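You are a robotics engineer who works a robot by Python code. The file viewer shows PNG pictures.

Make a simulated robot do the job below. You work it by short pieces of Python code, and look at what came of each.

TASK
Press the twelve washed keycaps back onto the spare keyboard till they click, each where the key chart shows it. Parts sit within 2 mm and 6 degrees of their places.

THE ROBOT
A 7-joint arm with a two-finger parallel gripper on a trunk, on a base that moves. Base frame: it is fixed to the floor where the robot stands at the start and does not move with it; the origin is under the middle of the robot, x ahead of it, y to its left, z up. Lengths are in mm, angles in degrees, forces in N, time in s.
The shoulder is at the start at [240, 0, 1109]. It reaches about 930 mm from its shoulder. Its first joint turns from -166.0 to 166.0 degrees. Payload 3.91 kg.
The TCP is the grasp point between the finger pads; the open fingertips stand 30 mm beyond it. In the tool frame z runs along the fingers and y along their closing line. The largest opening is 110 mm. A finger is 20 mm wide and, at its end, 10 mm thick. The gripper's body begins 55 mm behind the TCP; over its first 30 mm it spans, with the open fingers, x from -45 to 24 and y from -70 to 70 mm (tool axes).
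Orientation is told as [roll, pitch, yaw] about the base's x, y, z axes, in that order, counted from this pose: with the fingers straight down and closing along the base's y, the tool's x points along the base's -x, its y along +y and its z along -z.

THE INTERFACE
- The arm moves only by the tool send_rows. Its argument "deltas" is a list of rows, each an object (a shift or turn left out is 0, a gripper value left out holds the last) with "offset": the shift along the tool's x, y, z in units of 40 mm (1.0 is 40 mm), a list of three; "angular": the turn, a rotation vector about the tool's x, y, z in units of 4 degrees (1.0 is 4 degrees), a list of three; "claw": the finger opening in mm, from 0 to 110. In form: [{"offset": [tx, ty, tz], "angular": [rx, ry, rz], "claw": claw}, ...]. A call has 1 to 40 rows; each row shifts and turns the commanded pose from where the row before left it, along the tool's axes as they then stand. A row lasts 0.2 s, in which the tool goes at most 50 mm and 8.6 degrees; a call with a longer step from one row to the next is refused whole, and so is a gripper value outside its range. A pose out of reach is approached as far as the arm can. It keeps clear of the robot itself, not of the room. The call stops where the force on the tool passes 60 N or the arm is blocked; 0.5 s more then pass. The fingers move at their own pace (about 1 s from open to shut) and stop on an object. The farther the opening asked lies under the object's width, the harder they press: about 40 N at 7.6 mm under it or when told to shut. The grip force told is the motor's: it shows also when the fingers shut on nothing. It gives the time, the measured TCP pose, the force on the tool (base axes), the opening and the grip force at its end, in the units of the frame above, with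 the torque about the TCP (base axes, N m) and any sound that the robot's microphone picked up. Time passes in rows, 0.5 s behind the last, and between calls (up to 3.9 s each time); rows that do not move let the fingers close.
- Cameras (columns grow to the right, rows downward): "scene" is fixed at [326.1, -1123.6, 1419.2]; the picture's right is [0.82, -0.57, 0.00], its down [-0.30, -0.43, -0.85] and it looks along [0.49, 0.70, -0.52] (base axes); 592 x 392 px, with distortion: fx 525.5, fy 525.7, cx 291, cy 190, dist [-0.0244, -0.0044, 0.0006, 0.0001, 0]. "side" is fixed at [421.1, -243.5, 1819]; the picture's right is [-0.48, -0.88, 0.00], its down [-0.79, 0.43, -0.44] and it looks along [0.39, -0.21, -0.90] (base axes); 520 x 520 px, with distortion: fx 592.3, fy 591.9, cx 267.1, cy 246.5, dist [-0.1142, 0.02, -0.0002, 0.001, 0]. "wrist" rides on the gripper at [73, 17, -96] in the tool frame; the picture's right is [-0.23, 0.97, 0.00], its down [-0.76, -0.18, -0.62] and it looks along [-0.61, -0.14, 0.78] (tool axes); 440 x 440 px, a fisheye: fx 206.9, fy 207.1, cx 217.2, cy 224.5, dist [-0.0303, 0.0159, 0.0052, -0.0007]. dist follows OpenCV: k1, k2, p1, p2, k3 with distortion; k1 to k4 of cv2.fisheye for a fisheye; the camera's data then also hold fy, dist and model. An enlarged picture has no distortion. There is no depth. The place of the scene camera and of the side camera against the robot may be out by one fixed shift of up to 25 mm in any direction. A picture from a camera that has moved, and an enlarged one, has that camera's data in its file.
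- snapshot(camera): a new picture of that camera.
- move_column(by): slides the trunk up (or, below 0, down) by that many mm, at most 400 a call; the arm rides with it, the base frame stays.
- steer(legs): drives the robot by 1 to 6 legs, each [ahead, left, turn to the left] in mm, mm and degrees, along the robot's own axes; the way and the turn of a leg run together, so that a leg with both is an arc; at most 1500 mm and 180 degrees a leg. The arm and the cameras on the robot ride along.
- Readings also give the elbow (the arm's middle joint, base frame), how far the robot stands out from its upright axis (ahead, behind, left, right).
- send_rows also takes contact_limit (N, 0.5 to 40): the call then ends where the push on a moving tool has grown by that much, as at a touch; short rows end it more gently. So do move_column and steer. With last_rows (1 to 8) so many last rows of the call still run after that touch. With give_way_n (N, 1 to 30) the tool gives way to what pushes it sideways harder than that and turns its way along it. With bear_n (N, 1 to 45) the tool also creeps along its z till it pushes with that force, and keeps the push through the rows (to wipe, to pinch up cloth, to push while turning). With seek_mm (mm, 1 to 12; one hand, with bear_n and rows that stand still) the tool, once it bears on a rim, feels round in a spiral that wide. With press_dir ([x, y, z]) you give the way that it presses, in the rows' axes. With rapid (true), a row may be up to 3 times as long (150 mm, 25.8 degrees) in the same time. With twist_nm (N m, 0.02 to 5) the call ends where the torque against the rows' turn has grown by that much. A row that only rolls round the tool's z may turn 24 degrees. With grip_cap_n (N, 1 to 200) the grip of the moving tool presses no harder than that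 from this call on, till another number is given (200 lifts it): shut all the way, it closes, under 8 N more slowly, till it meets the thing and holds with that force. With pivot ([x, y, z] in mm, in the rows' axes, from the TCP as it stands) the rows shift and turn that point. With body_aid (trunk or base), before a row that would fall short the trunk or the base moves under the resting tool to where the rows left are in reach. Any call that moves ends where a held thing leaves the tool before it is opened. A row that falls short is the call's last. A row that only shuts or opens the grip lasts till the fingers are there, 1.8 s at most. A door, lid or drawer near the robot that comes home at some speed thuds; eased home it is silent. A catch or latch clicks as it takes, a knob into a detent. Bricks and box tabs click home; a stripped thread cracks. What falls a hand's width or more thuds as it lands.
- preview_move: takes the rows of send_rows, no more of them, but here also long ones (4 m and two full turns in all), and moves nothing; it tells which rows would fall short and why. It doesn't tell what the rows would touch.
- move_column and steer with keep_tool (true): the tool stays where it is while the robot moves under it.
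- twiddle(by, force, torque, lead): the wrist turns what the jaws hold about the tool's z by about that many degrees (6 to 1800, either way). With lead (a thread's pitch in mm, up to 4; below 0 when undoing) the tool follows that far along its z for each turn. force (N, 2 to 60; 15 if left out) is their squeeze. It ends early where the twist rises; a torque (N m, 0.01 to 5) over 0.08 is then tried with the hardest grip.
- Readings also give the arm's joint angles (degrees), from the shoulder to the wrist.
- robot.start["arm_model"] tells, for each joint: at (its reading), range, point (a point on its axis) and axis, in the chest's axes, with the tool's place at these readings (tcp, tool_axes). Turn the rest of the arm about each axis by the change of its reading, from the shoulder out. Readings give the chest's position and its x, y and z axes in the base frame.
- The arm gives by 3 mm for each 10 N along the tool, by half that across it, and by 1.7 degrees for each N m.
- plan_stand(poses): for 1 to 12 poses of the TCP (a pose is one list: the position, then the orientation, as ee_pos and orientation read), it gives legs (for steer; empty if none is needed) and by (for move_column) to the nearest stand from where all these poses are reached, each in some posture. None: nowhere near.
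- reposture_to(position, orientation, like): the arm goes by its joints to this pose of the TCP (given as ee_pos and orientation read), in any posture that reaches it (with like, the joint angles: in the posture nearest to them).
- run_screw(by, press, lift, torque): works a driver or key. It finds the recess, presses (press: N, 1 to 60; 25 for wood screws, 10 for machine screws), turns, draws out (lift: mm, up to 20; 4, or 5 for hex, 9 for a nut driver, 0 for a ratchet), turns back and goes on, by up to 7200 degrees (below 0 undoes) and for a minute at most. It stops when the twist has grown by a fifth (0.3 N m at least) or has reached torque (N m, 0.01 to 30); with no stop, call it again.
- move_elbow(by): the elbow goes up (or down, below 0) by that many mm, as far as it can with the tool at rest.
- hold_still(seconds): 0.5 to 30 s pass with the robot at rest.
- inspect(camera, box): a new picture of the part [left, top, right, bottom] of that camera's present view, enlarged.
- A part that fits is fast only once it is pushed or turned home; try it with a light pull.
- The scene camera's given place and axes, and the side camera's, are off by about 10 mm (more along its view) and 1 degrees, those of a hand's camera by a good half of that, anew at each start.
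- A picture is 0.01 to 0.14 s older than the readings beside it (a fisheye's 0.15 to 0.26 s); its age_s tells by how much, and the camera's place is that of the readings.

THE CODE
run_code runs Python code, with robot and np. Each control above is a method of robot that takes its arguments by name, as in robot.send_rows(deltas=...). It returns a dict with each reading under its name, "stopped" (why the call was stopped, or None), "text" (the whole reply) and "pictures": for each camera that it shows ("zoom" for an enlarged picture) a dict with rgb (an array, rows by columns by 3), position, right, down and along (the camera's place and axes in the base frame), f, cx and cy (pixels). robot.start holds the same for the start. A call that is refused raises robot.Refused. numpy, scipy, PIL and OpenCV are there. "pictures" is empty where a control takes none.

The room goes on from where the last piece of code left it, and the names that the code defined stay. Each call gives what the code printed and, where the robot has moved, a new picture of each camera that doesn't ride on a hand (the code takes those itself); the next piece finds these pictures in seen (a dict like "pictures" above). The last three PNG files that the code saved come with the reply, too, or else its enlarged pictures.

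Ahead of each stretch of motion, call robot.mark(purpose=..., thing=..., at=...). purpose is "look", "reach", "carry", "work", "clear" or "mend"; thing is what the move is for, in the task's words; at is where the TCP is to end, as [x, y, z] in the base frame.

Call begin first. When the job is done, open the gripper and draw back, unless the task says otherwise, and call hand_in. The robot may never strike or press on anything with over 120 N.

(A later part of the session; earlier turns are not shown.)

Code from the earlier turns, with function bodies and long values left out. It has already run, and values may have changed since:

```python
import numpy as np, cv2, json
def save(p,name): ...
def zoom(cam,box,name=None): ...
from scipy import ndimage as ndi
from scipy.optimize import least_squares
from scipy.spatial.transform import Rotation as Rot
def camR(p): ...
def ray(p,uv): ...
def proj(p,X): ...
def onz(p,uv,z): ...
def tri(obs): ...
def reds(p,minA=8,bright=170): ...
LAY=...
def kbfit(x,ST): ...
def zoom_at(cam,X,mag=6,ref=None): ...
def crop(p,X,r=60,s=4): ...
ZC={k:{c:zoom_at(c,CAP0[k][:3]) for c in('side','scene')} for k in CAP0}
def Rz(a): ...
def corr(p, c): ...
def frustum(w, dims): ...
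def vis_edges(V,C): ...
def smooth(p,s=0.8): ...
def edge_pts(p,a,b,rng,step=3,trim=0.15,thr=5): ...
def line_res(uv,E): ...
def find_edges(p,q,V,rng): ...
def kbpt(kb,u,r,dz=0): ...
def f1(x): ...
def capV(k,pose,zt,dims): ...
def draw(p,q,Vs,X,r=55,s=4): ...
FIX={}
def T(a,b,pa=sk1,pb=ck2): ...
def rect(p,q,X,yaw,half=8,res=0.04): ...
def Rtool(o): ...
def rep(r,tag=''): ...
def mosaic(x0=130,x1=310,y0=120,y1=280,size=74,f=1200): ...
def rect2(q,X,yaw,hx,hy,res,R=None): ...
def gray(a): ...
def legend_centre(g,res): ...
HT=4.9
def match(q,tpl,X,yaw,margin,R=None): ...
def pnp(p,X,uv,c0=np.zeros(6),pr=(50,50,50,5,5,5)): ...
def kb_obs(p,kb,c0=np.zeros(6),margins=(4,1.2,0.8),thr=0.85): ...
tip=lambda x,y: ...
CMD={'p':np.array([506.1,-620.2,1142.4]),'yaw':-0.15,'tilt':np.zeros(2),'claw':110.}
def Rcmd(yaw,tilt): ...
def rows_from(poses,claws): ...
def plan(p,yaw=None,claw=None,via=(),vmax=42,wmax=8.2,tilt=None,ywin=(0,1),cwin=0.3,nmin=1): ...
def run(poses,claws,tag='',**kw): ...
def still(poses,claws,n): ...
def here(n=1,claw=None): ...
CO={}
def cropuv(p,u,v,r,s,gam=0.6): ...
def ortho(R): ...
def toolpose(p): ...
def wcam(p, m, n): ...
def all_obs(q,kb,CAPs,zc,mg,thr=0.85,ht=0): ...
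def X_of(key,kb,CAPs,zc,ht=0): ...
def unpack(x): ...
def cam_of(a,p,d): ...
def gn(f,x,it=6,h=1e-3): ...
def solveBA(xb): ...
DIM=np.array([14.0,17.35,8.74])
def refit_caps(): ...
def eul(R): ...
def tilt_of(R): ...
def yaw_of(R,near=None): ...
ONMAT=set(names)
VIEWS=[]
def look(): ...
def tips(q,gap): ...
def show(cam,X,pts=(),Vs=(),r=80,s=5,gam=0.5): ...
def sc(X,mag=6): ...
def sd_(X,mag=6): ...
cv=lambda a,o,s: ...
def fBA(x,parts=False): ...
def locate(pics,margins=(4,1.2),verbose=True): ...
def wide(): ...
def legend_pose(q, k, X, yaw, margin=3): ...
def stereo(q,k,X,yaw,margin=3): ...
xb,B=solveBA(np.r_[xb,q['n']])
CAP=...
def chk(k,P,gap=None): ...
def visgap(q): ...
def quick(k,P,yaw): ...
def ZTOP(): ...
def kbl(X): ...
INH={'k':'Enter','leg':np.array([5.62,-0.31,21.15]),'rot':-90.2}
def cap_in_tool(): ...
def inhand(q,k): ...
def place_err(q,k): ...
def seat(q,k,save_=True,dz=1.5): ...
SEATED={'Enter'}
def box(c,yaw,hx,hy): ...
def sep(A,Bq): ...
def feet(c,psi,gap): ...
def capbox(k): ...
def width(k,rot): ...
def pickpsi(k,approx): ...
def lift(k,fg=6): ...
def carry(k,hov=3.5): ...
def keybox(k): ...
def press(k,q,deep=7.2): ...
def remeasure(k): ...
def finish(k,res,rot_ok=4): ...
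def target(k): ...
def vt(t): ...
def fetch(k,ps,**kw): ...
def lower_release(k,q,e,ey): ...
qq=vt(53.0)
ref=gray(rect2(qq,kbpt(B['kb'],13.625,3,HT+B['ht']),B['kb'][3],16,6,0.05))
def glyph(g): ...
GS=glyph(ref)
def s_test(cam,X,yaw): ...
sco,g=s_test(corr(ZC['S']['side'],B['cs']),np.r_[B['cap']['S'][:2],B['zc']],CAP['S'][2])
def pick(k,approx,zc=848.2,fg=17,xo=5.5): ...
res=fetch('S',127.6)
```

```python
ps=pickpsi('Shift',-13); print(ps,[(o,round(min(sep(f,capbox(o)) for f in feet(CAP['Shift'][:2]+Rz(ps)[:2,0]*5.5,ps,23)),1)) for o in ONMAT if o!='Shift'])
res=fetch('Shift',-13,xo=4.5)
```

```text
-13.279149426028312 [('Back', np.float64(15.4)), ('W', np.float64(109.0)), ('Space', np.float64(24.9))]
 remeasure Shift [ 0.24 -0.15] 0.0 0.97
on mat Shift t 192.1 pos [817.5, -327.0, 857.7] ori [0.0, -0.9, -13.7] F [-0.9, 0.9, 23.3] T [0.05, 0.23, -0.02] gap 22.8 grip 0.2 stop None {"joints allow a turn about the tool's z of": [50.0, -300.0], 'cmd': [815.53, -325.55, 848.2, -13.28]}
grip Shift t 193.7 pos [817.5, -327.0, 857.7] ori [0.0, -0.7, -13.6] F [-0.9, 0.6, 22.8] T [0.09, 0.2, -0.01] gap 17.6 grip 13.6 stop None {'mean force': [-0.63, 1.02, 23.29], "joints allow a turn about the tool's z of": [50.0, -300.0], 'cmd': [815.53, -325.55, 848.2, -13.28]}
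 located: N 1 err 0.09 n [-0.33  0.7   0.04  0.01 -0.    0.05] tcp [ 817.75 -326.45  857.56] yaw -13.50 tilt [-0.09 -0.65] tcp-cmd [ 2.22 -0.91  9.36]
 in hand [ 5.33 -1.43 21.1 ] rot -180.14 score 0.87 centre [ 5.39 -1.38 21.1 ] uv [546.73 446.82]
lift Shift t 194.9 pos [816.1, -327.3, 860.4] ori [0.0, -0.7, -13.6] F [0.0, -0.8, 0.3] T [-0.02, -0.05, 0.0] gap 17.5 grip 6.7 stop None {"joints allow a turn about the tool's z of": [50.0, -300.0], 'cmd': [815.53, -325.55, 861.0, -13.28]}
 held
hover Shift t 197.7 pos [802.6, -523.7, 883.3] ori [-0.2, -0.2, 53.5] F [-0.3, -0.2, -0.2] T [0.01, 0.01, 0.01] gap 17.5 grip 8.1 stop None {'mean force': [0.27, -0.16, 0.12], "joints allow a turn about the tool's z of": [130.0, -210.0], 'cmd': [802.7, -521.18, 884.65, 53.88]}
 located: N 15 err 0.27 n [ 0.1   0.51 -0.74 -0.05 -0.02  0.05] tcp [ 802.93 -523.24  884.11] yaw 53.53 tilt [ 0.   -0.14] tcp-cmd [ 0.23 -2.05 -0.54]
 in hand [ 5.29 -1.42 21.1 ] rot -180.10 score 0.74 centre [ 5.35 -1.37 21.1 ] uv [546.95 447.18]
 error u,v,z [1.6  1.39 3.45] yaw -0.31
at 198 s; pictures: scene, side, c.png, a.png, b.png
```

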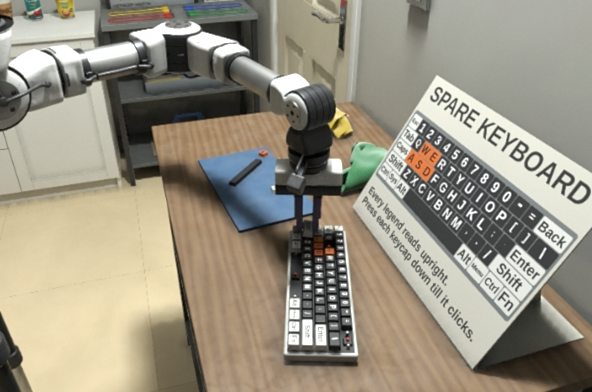

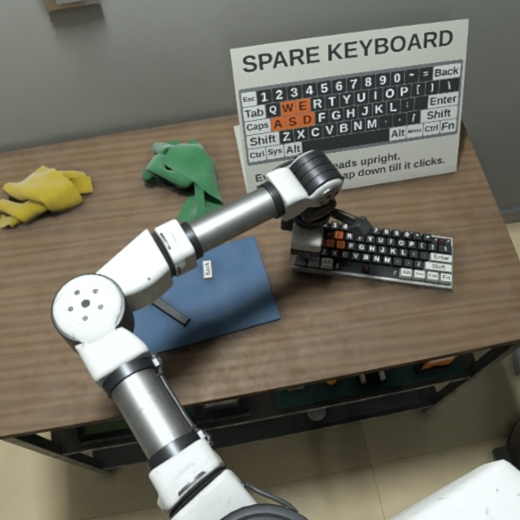

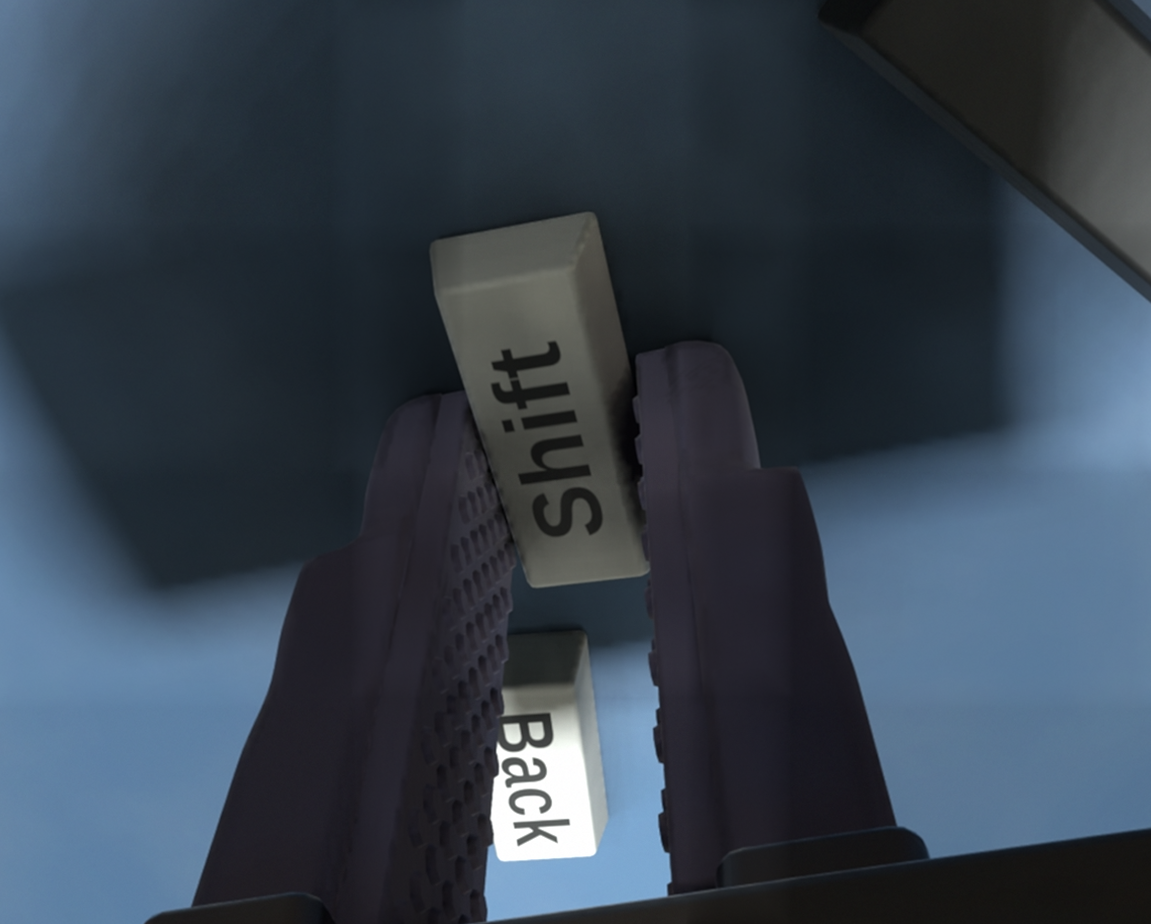

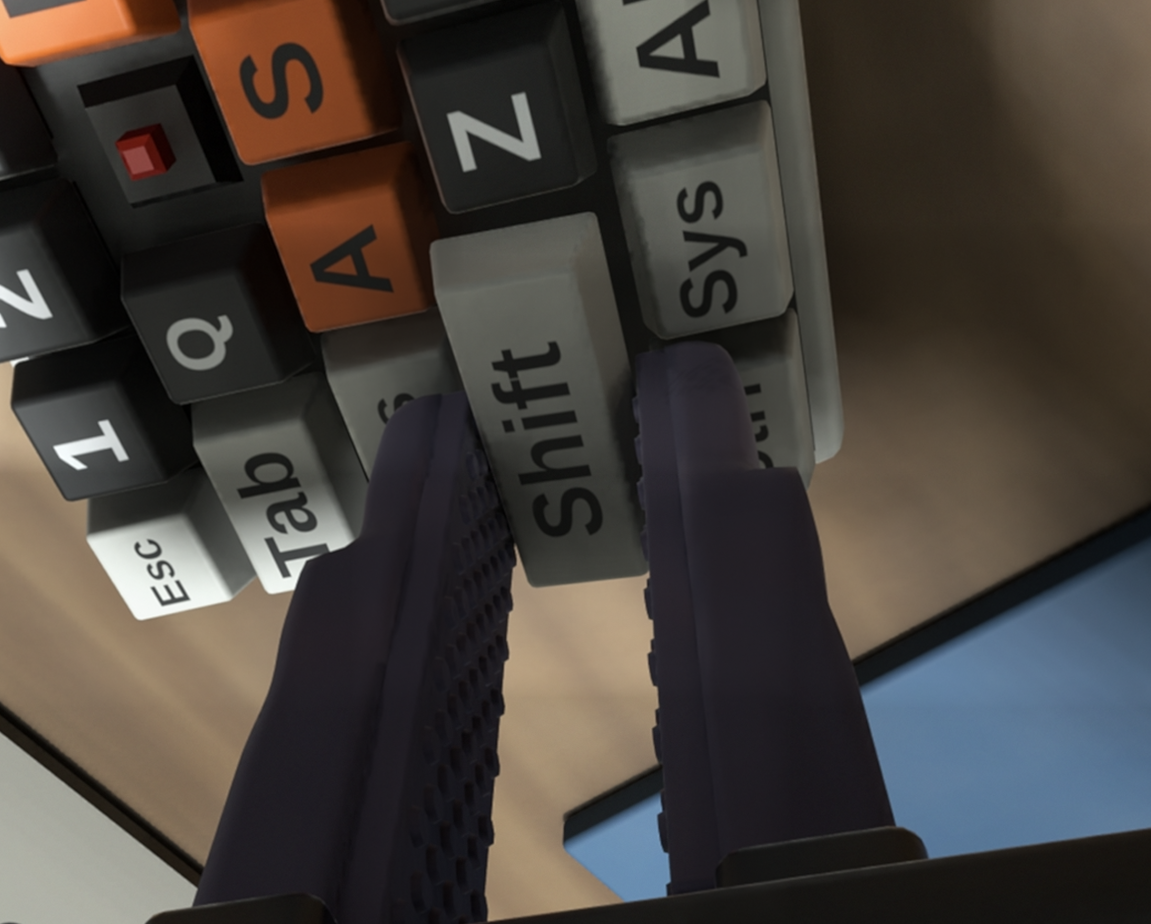

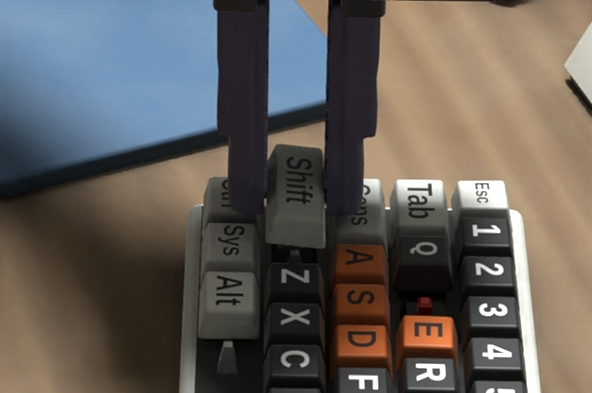

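```python
q=res[0]
P,s=stereo(q,'Shift',q['tcp']+q['Rt']@[6,-1.2,19.8],B['kb'][3])
def fit6(k,cams,X0,yaw0,r0=(0,0),rngs=(6,4,3,2.5),thr=1.0):
    x=np.r_[X0,r0,yaw0]
    def Vof(x): return (frustum(LAY[k][2],DIM)-[0,0,0.4])@Rot.from_euler('xyz',x[3:],degrees=True).as_matrix().T+x[:3]
    for rng in rngs:
        V=Vof(x); ED=[]
        for c in cams:
            uv=proj(c,V); sc_=1.5 if c['f']<2000 else 0.8
            ED.append([((i,j),edge_pts(c,uv[i],uv[j],rng*sc_,thr=thr,trim=0.1)) for i,j in vis_edges(V,c['position'])])
        rr=least_squares(lambda x:np.concatenate([line_res(proj(c,Vof(x)),E) for c,E in zip(cams,ED)]),x,loss='cauchy',f_scale=0.8,x_scale='jac'); x=rr.x
    R=Rot.from_euler('xyz',x[3:],degrees=True).as_matrix()
    return x,Vof(x),x[:3]+R@[0,0,-9],np.median(np.abs(rr.fun))
x6,V,bot,md=fit6('Shift',[q,s],P,B['kb'][3],(-9,0))
print(x6,md,'bottom in tool',q['Rt'].T@(bot-q['tcp']),'err',(bot-target('Shift'))@Rz(B['kb'][3]))
save(np.hstack([show(s,P,Vs=[V],r=88,s=4),show(q,P+[0,0,-4],Vs=[V],r=235,s=1.5)[:704]]),'a.png')
```

```text
cap Shift [ 800.23 -528.86  864.61] miss 0.03 yaw -126.7 -127.2 score 0.74 0.73 in tool [ 6.15 -1.14 19.49] uv [546.96 447.4 ]
[ 799.98 -528.8   865.1    -5.53   -3.15 -126.79] 0.31212791147698477 bottom in tool [ 6.76 -0.01 27.94] err [2.99 0.02 5.5 ]
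at 198 s; pictures: a.png
```

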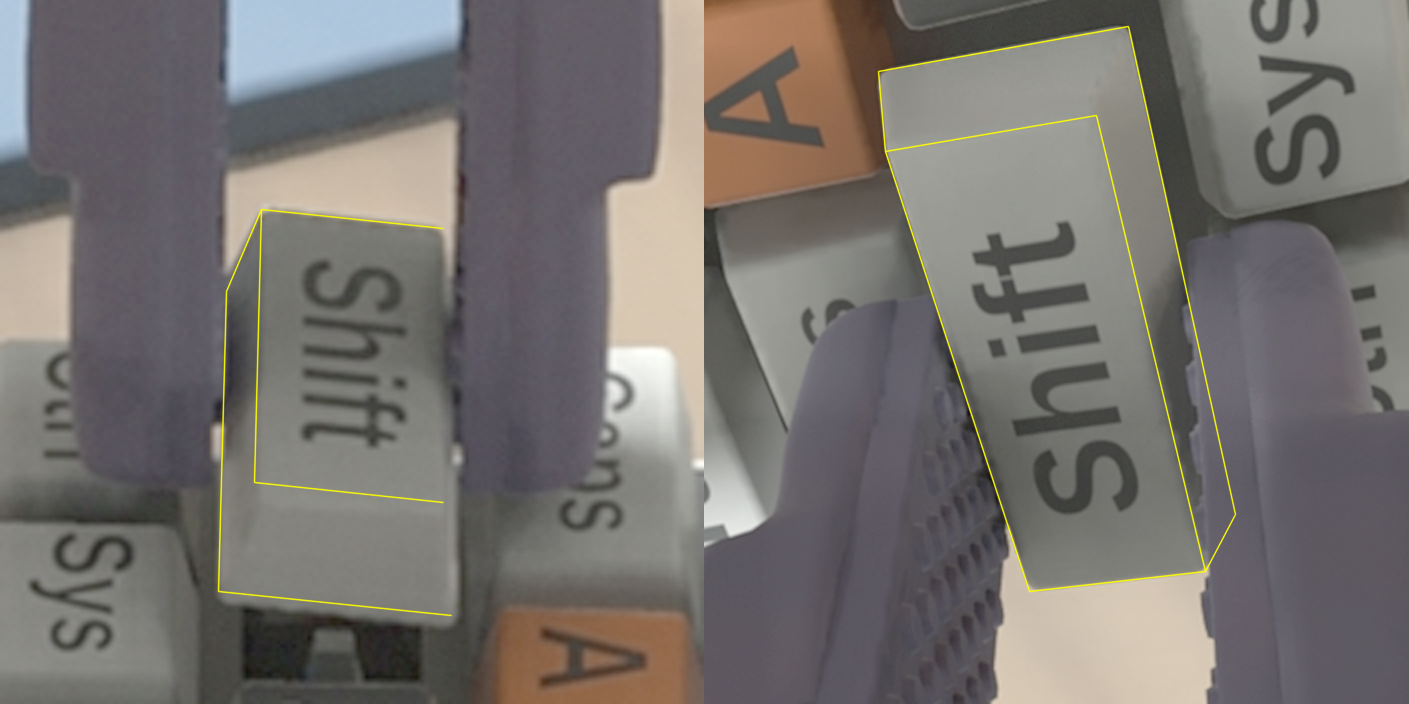

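```python
_,o=crop(s,P,88,4); o=np.array(o); _,ow=crop(q,P+[0,0,-4],235,1.5); ow=np.array(ow)
# vertex order: (-u,-v),(+u,-v),(+u,+v),(-u,+v) top, then bottom
so_={0:(261,209),3:(443,227),1:(253,497),2:(443,517),5:(219,601),6:(458,626)}
wo_={6:(174,71),5:(425,26),2:(182,152),3:(326,591),0:(501,571)}
def Vof(k,x): return (frustum(LAY[k][2],DIM)-[0,0,0.4])@Rot.from_euler('xyz',x[3:],degrees=True).as_matrix().T+x[:3]
def ff(x):
    V=Vof('Shift',x)
    return np.concatenate([proj(s,V[i])[0]-cv(uv,o,4) for i,uv in so_.items()]+[(proj(q,V[i])[0]-cv(uv,ow,1.5))/1.5 for i,uv in wo_.items()])
rr=least_squares(ff,x6); x6=rr.x; print(x6,rr.fun.std())
xb6,V,bot,md=fit6('Shift',[q,s],x6[:3],x6[5],x6[3:5],rngs=(2.5,2.5)); print(xb6)
for x in(x6,xb6):
    bot=x[:3]+Rot.from_euler('xyz',x[3:],degrees=True).as_matrix()@[0,0,-9]
    print('bottom in tool',q['Rt'].T@(bot-q['tcp']),'err',(bot-target('Shift'))@Rz(B['kb'][3]))
```

```text
[ 800.28 -528.56  864.19   -5.3    -1.83 -126.64] 0.6377643821339611
[ 799.98 -528.8   865.09   -5.54   -3.14 -126.78]
bottom in tool [ 6.18 -0.15 28.86] err [2.41 0.16 4.59]
bottom in tool [ 6.75 -0.01 27.95] err [2.98 0.02 5.5 ]
at 198 s; pictures: none, as the robot has not moved
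```

```python
e=Rz(B['kb'][3])@np.array([2.4,0.25,3.45])
ok,q=finish('Shift',(q,e,-0.38))
```

```text
release Shift t 199.6 pos [804.6, -520.3, 880.2] ori [0.0, -0.2, 53.8] F [-1.2, 0.3, 0.4] T [0.0, 0.01, -0.01] gap 20.9 grip 0.1 stop None {'mean force': [0.02, 0.18, -0.18], "joints allow a turn about the tool's z of": [130.0, -210.0], 'cmd': [803.92, -519.1, 881.85, 54.26]}
 located: N 14 err 0.35 n [ 0.06  0.38 -0.63 -0.15 -0.07  0.06] tcp [ 804.23 -520.66  880.68] yaw 53.99 tilt [-0.06 -0.2 ] tcp-cmd [ 0.31 -1.56 -1.17]
 seat Shift offset u,v,z (if centred) [-0.02 -0.07  1.16] yaw 0.57 score 0.88
press Shift t 202.9 pos [800.1, -526.1, 879.3] ori [-0.3, -0.1, 54.0] F [-2.7, 2.5, 16.0] T [0.09, 0.06, -0.02] gap 0.4 grip 0.1 stop None {"joints allow a turn about the tool's z of": [130.0, -210.0], 'heard': 'snap', 'cmd': [800.42, -524.7, 874.62, 54.26]}
 located: N 16 err 0.35 n [-0.78 -0.02 -0.19 -0.14 -0.04 -0.01] tcp [ 800.98 -525.8   880.5 ] yaw 53.99 tilt [-0.11 -0.31] tcp-cmd [ 0.56 -1.1   5.88]
 tips over key tops -0.15
SEATED Shift
at 203 s; pictures: scene, side, a.png, b.png
```

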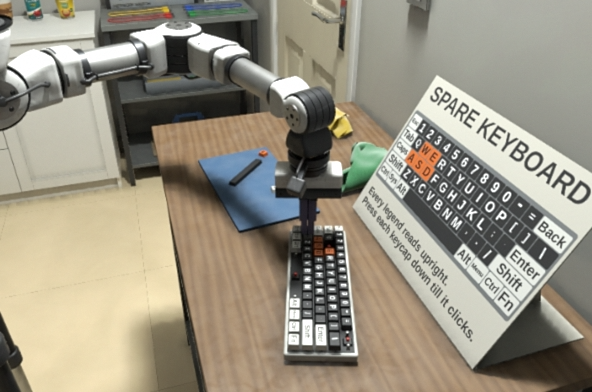

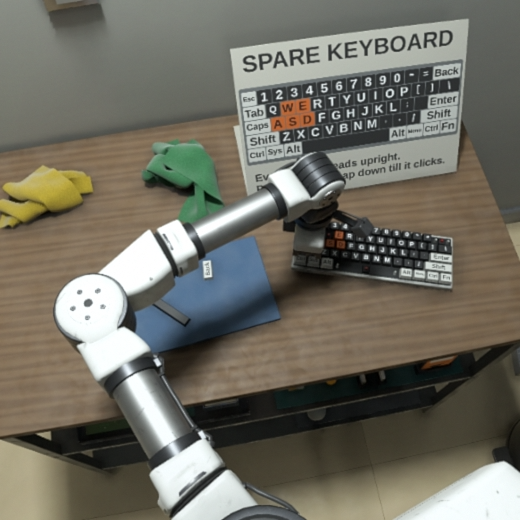

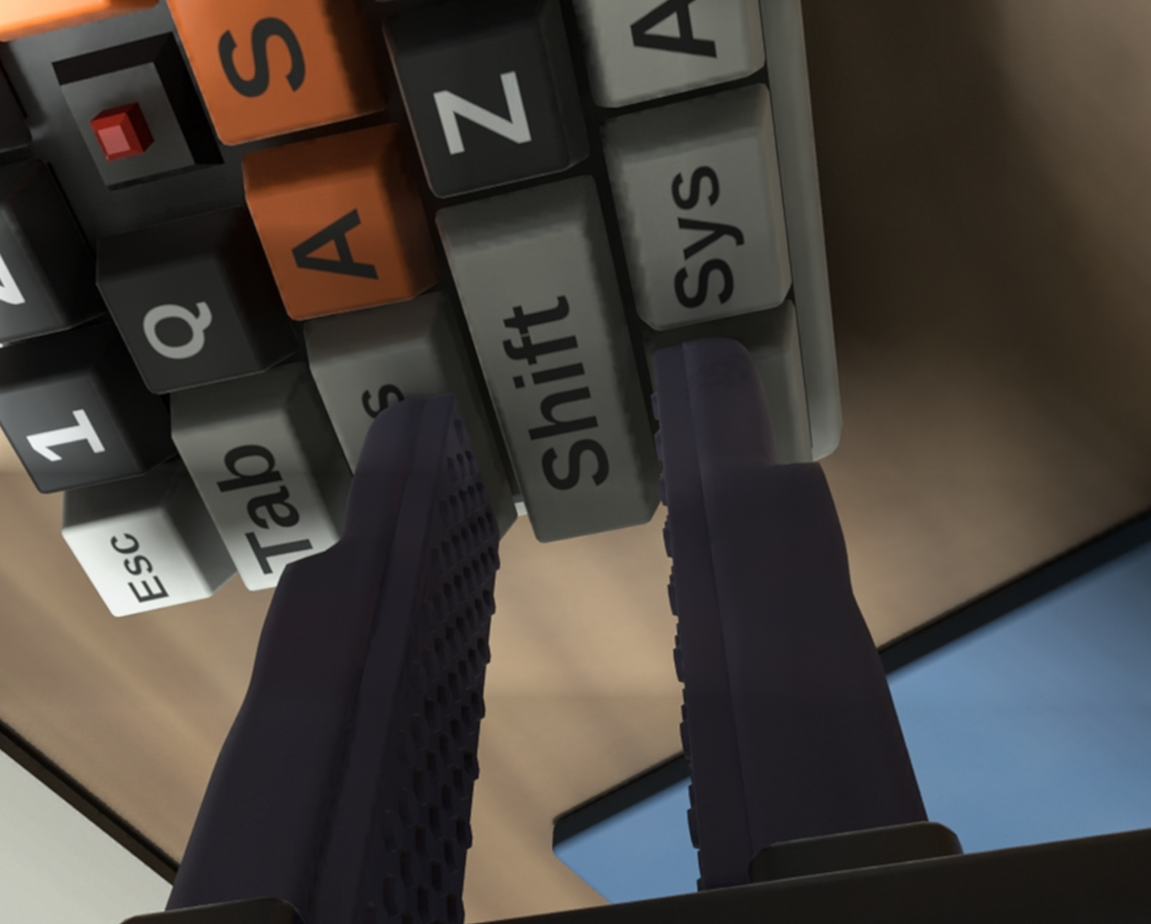

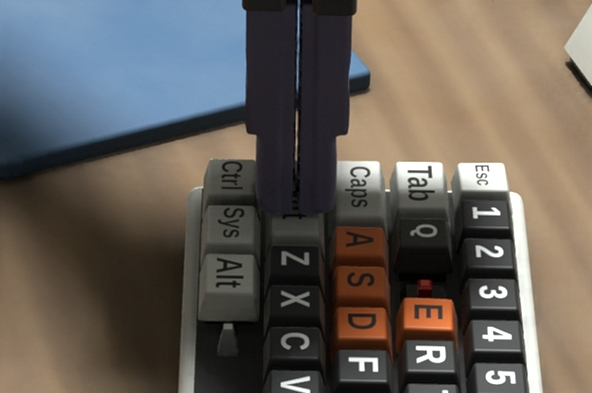

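```python
CO['Space']=np.zeros(2)
s=sc(np.r_[CAP['Space'][:2],835]); V=capV('Space',CAP['Space'],B['zc']-0.45,DIM)
E_=find_edges(s,s,V,3); print('space still in place: residual px',np.median(np.abs(line_res(proj(s,V),E_))))
r,w=pick('Space',28.3,xo=3.5)
def look_long():
    pics=[mosaic(140,295,70,280)]+wide(); q=locate(pics); VIEWS.append((pics,q)); return q
q=look_long(); s=sc(np.r_[CAP['Space'][:2],835])
x6,V,bot,md=fit6('Space',[q,s],np.r_[CAP['Space'][:2],837.05],CAP['Space'][2],rngs=(10,6,4,2.5))
print(x6,CAP['Space'],md,'bottom in tool',q['Rt'].T@(bot-q['tcp']))
def over(cam,V,s=1,gam=0.55):
    im=cv2.resize((255*(np.asarray(cam['rgb'])/255.)**gam).astype(np.uint8),None,fx=s,fy=s,interpolation=cv2.INTER_CUBIC); uv=(proj(cam,V)+.5)*s-.5
    for p in uv: cv2.drawMarker(im,tuple(np.round(p).astype(int)),(255,255,0),cv2.MARKER_CROSS,9,1)
    return im
save(over(q,V),'a.png'); save(over(s,V,2),'b.png')
```

```text
space still in place: residual px 0.345032306853819
on mat Space t 206.2 pos [840.0, -250.9, 858.1] ori [0.1, -1.0, 28.0] F [-1.7, 2.9, 23.2] T [-0.16, 0.18, -0.01] gap 23.3 grip 0.1 stop None {"joints allow a turn about the tool's z of": [80.0, -270.0], 'cmd': [837.46, -249.57, 848.2, 28.31]}
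grip Space t 207.8 pos [839.8, -252.0, 857.1] ori [0.0, -1.0, 28.0] F [0.5, -0.9, 21.9] T [-0.11, 0.17, 0.05] gap 16.7 grip 13.9 stop None {'mean force': [-0.09, 0.7, 22.68], "joints allow a turn about the tool's z of": [80.0, -270.0], 'cmd': [837.46, -249.57, 848.2, 28.31]}
 located: N 2 err 0.51 n [-0.14 -0.95  0.18 -0.02 -0.   -0.01] tcp [ 840.5  -252.52  857.83] yaw 28.09 tilt [ 0.43 -0.85] tcp-cmd [ 3.04 -2.95  9.63]
[ 834.85 -253.06  836.33   -5.95    2.27 -151.92] [ 834.38 -251.23 -151.69] 0.7046736684244441 bottom in tool [ 5.4   3.12 30.35]
at 208 s; pictures: scene, side, a.png, b.png
```

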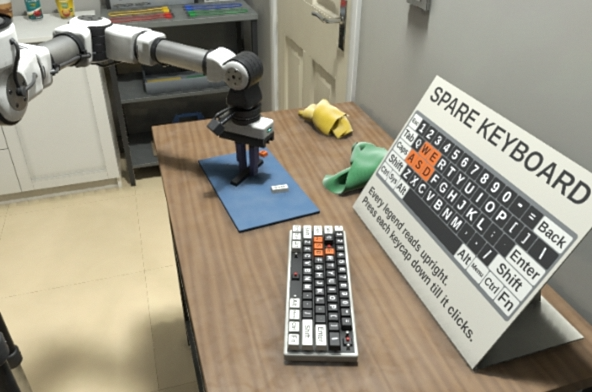

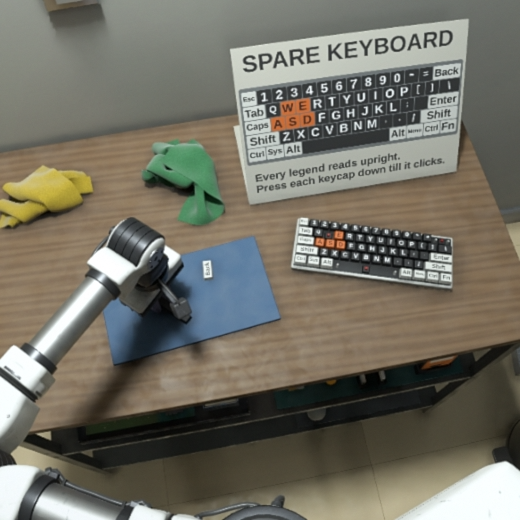

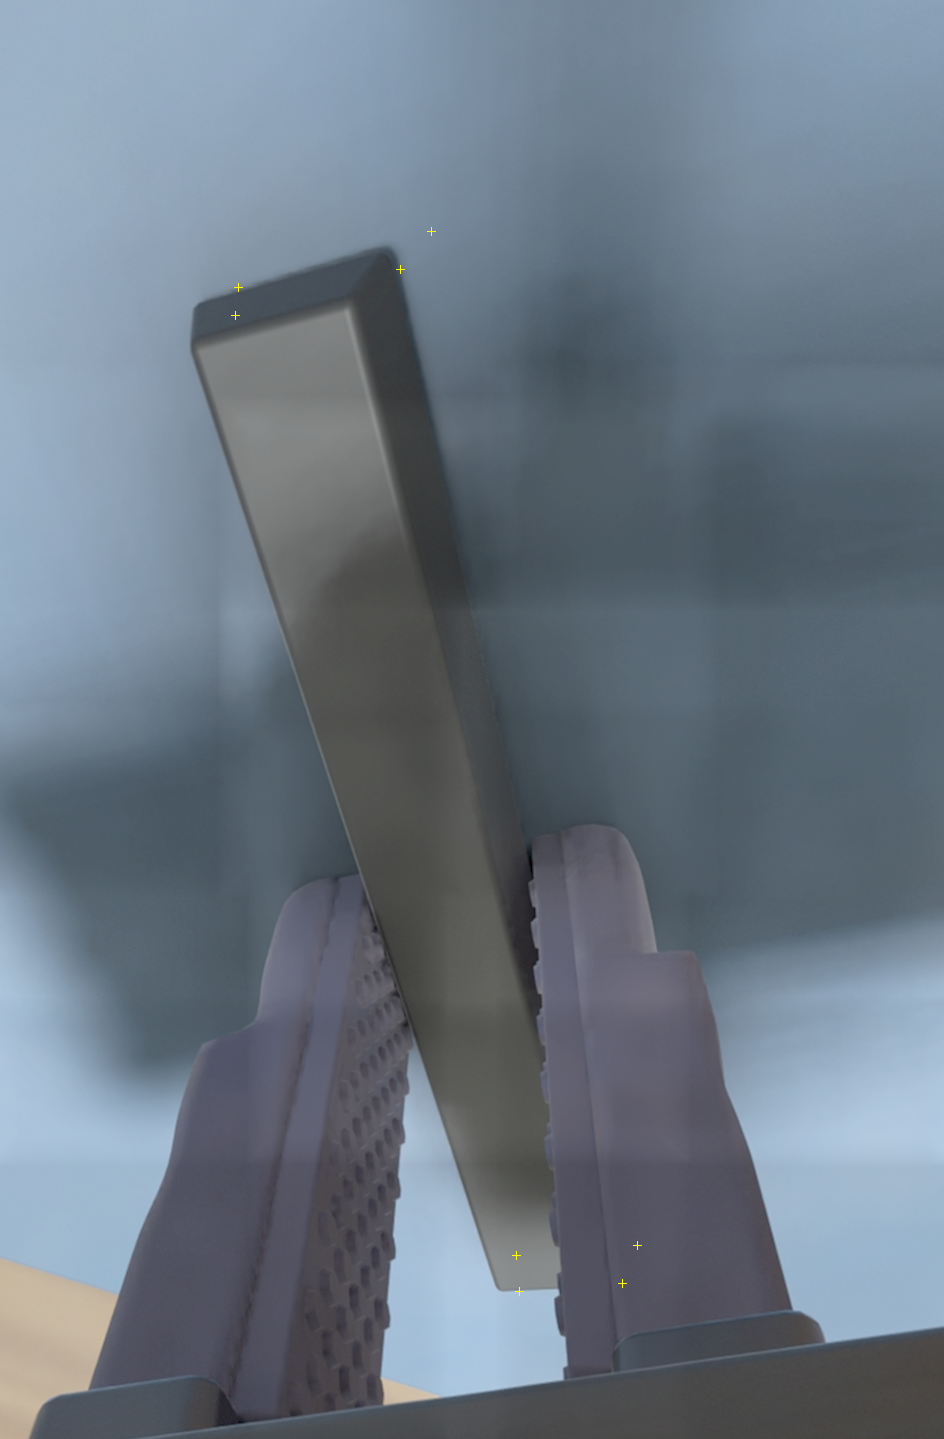

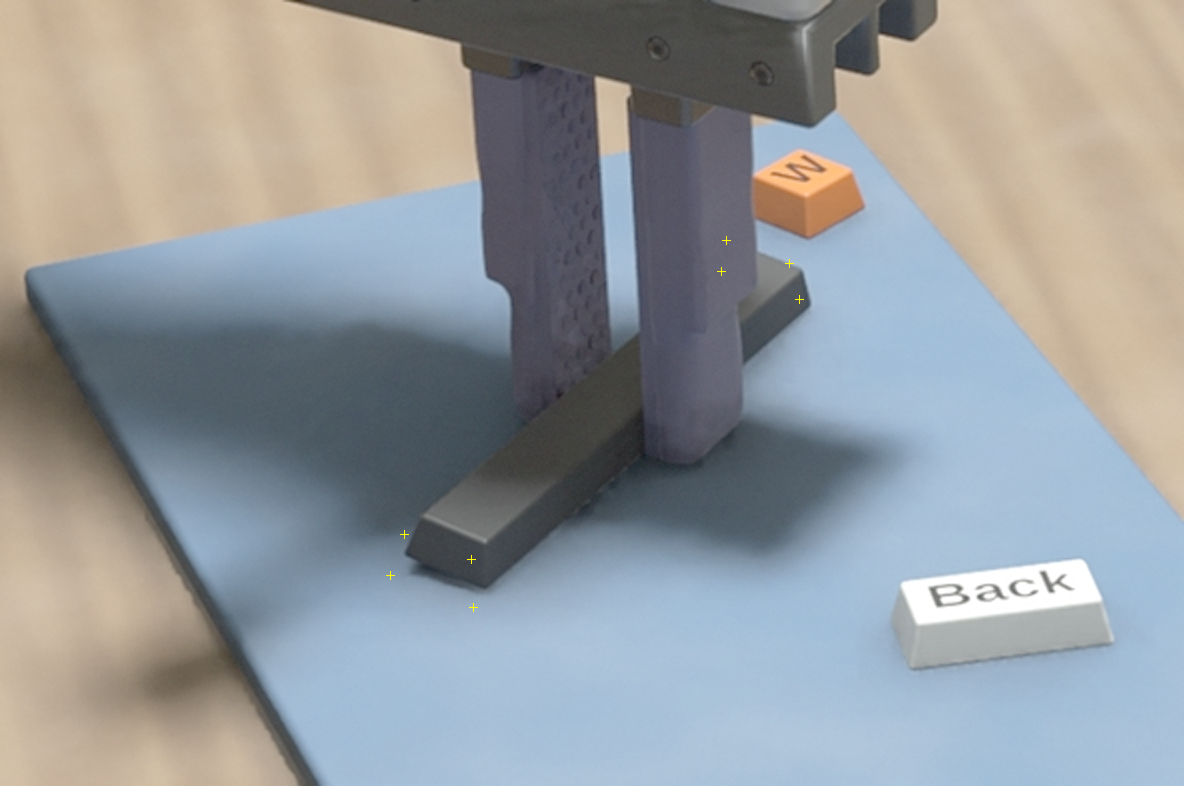

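```python
def fitpts(k,obs,x0):
    def ff(x):
        V=Vof(k,x); return np.concatenate([(proj(c,V[i])[0]-uv)/sg for c,d,sg in obs for i,uv in d.items()])
    rr=least_squares(ff,x0); x=rr.x; R=Rot.from_euler('xyz',x[3:],degrees=True).as_matrix()
    return x,x[:3]+R@[0,0,-9],rr.fun.std()
wS={6:(193,303),5:(394,245),2:(191,346),1:(355,300),3:(497,1291)}
sS={i:cv(uv,np.zeros(2),2) for i,uv in {1:(421,514),2:(488,543),5:(404,554),6:(487,588),3:(802,268),7:(811,305)}.items()}
for obs in([(q,wS,1.5)],[(s,sS,1)],[(q,wS,1.5),(s,sS,1)]):
    x6,bot,sdv=fitpts('Space',obs,np.r_[CAP['Space'][:2],837,0,0,CAP['Space'][2]]); print(x6,sdv,'bottom in tool',q['Rt'].T@(bot-q['tcp']),Vof('Space',x6)[4:,2])
qg=q
ok=lift('Space')
q=look_long(); s=sc(np.r_[CAP['Space'][:2],835])
im=over(q,np.zeros((0,3))) if False else (255*(q['rgb']/255.)**0.55).astype(np.uint8)
for p in wS.values(): cv2.drawMarker(im,p,(255,255,0),cv2.MARKER_CROSS,9,1)
save(im,'a.png'); save(over(s,Vof('Space',x6),2),'b.png')
```

```text
[ 836.88 -255.52  839.24   -8.25   -1.62 -151.96] 1.4027682926556178 bottom in tool [ 5.32  0.36 27.41] [829.79 833.1  830.61 827.3 ]
[ 840.15 -249.73  834.54   -8.44   -0.04 -151.76] 0.33651886365358646 bottom in tool [-0.45  3.96 32.21] [826.73 826.81 824.27 824.18]
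[ 836.95 -255.57  838.28   -8.03   -0.55 -151.74] 1.2991086759208044 bottom in tool [ 5.13  0.25 28.38] [829.88 831.01 828.58 827.46]
lift Space t 209.0 pos [840.2, -251.1, 859.3] ori [0.5, -0.7, 27.9] F [0.1, -0.3, 0.2] T [-0.03, -0.01, 0.02] gap 17.0 grip 7.3 stop None {"joints allow a turn about the tool's z of": [80.0, -270.0], 'cmd': [837.46, -249.57, 861.0, 28.31]}
 NOT HELD
 located: N 2 err 0.53 n [-1.92  1.12 -0.7   0.08  0.03 -0.08] tcp [ 839.29 -251.1   859.85] yaw 27.98 tilt [ 0.83 -0.44] tcp-cmd [ 1.83 -1.53 -1.15]
at 209 s; pictures: scene, side, a.png, b.png
```

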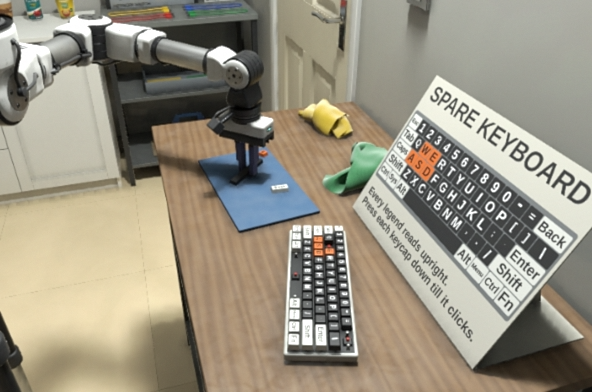

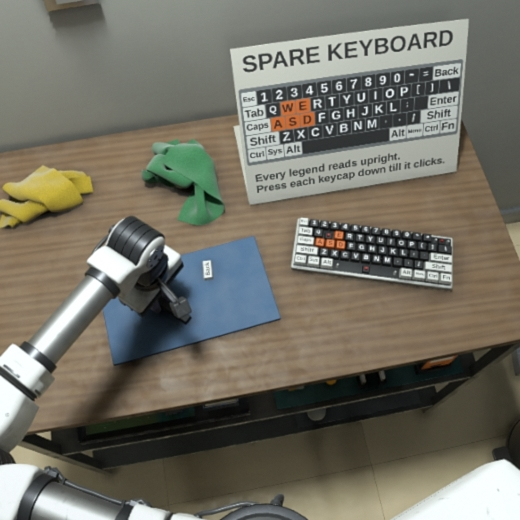

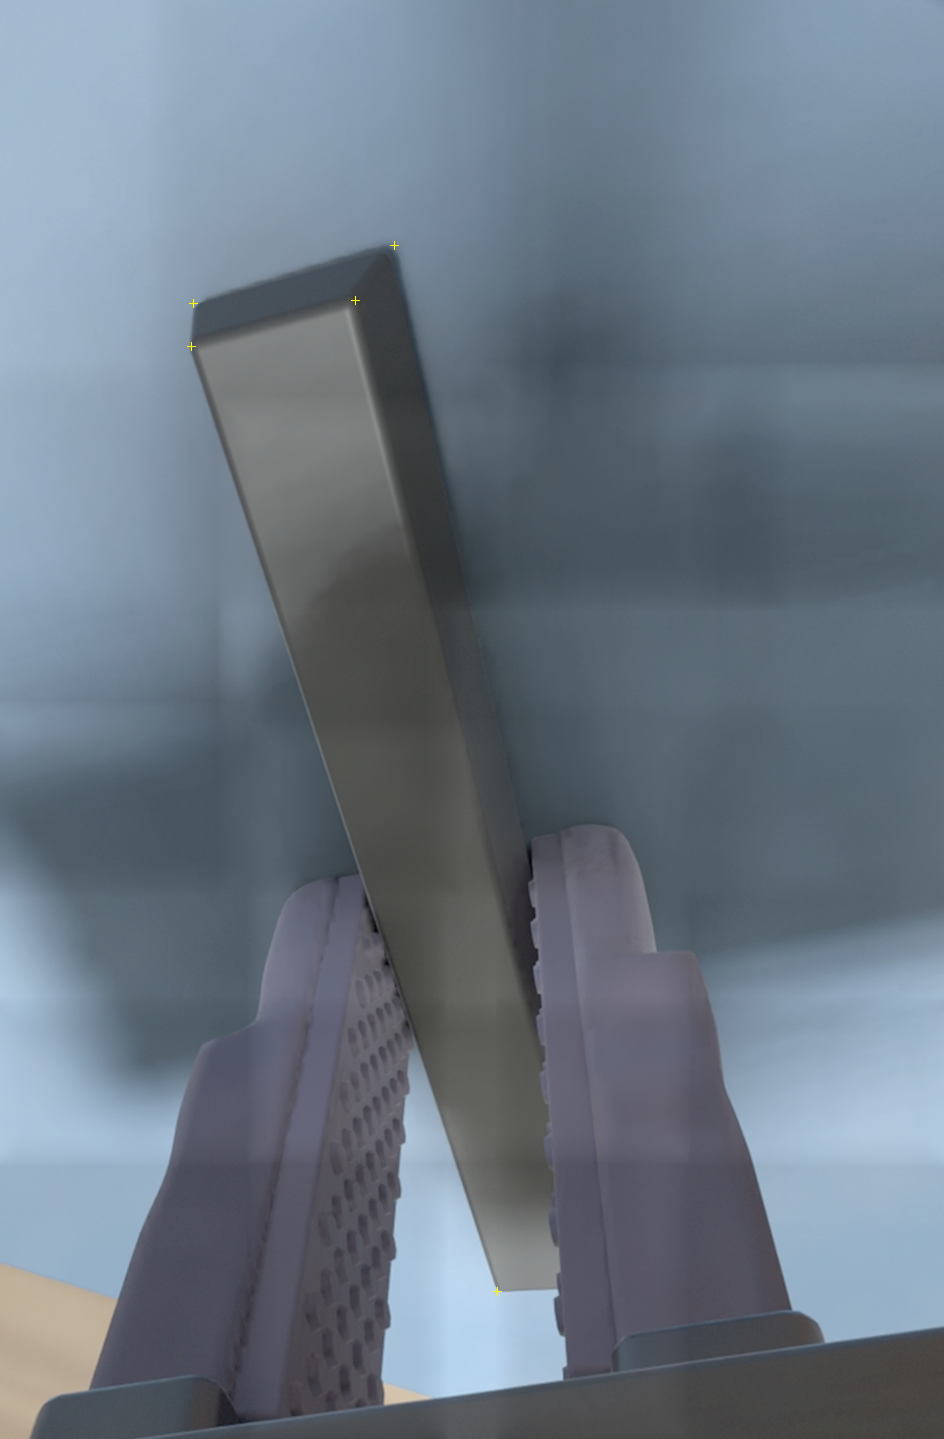

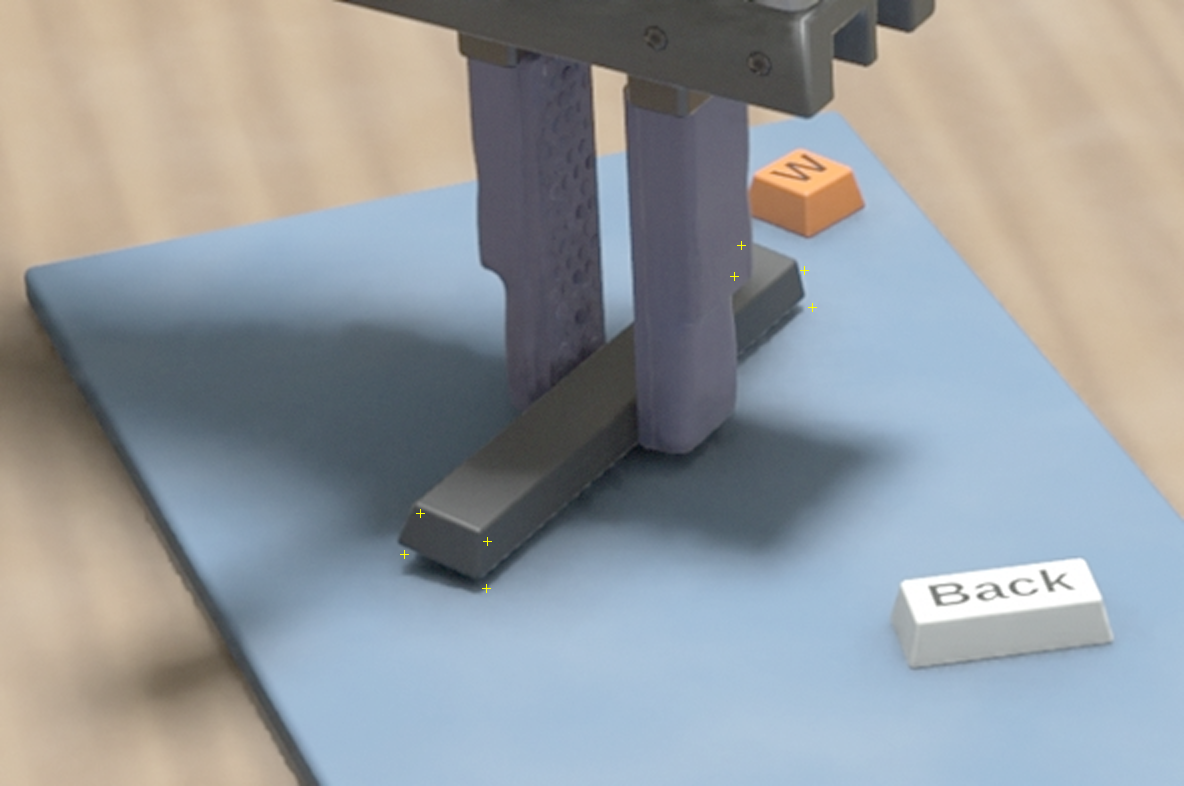

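```python
xg=x6.copy(); xg[3]=-8.2; xg[4]=-0.15
Rc_t=qg['Rt'].T@Rot.from_euler('xyz',xg[3:],degrees=True).as_matrix(); bot_t=np.array([5.0,0.2,28.6])
def tool_for(Rc_t):
    Rt=Rz(B['kb'][3])@Rc_t.T; z=-Rt[:,2]; ax=np.cross([0,0,1],z); rv=ax/np.linalg.norm(ax)*np.arcsin(np.linalg.norm(ax))
    return Rt,np.degrees(rv[:2]),yaw_of(Rot.from_rotvec(-rv).as_matrix()@Rt)
Rt,tl,psi=tool_for(Rc_t); tgt=target('Space')+[0,0,5.5]-Rt@bot_t-[0.5,-0.8,0]; print(tl,psi,tgt)
p1=CMD['p']
poses,claws=still(*plan(tgt,psi,via=[p1+[0,0,65],p1+[0,0,62],tgt+[0,0,38],tgt+[0,0,30]],vmax=32,tilt=tl,ywin=(0.05,0.92)),3)
print(robot.preview_move(deltas=rows_from(poses,claws))['text'])
robot.mark(purpose='carry',thing='space bar keycap',at=tgt.tolist())
r=run(poses,claws,'hover Space')
q=look_long(); s=sc(target('Space'))
Rc=q['Rt']@Rc_t; xp=np.r_[q['tcp']+q['Rt']@bot_t+Rc@[0,0,9],Rot.from_matrix(Rc).as_euler('xyz',degrees=True)]; print(xp)
im=(255*(q['rgb']/255.)**0.55).astype(np.uint8)
for p in wS.values(): cv2.drawMarker(im,p,(255,255,0),cv2.MARKER_CROSS,9,1)
save(im,'a.png'); 
Vp=Vof('Space',xp); save(np.hstack([show(s,Vp[[1,2,5,6]].mean(0),Vp,r=58,s=6),show(s,Vp[[0,3]].mean(0),Vp,r=58,s=6)]),'b.png'); save(s,'c.png')
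print((xp[:3]-Rc@[0,0,9]-target('Space'))@Rz(B['kb'][3]))
```

```text
[-3.97 -7.29] 53.643622134120335 [ 719.62 -596.57  884.58]
every row is in reach
hover Space t 212.6 pos [720.1, -597.2, 882.7] ori [-8.4, -1.2, 53.4] F [-0.7, 0.1, -0.4] T [-0.01, 0.01, 0.0] gap 17.0 grip 8.0 stop None {'mean force': [-0.29, -0.04, -0.01], "joints allow a turn about the tool's z of": [150.0, -200.0], 'cmd': [719.62, -596.57, 884.58, 53.64]}
 located: N 25 err 0.6 n [ 0.22  0.02 -0.52  0.01 -0.06  0.02] tcp [ 720.12 -597.78  882.54] yaw 53.40 tilt [-4.14 -7.41] tcp-cmd [ 0.5  -1.21 -2.03]
[ 720.66 -603.72  863.13    0.23   -0.01 -126.59]
[0.36 0.33 3.48]
at 213 s; pictures: scene, side, a.png, b.png, c.png
```

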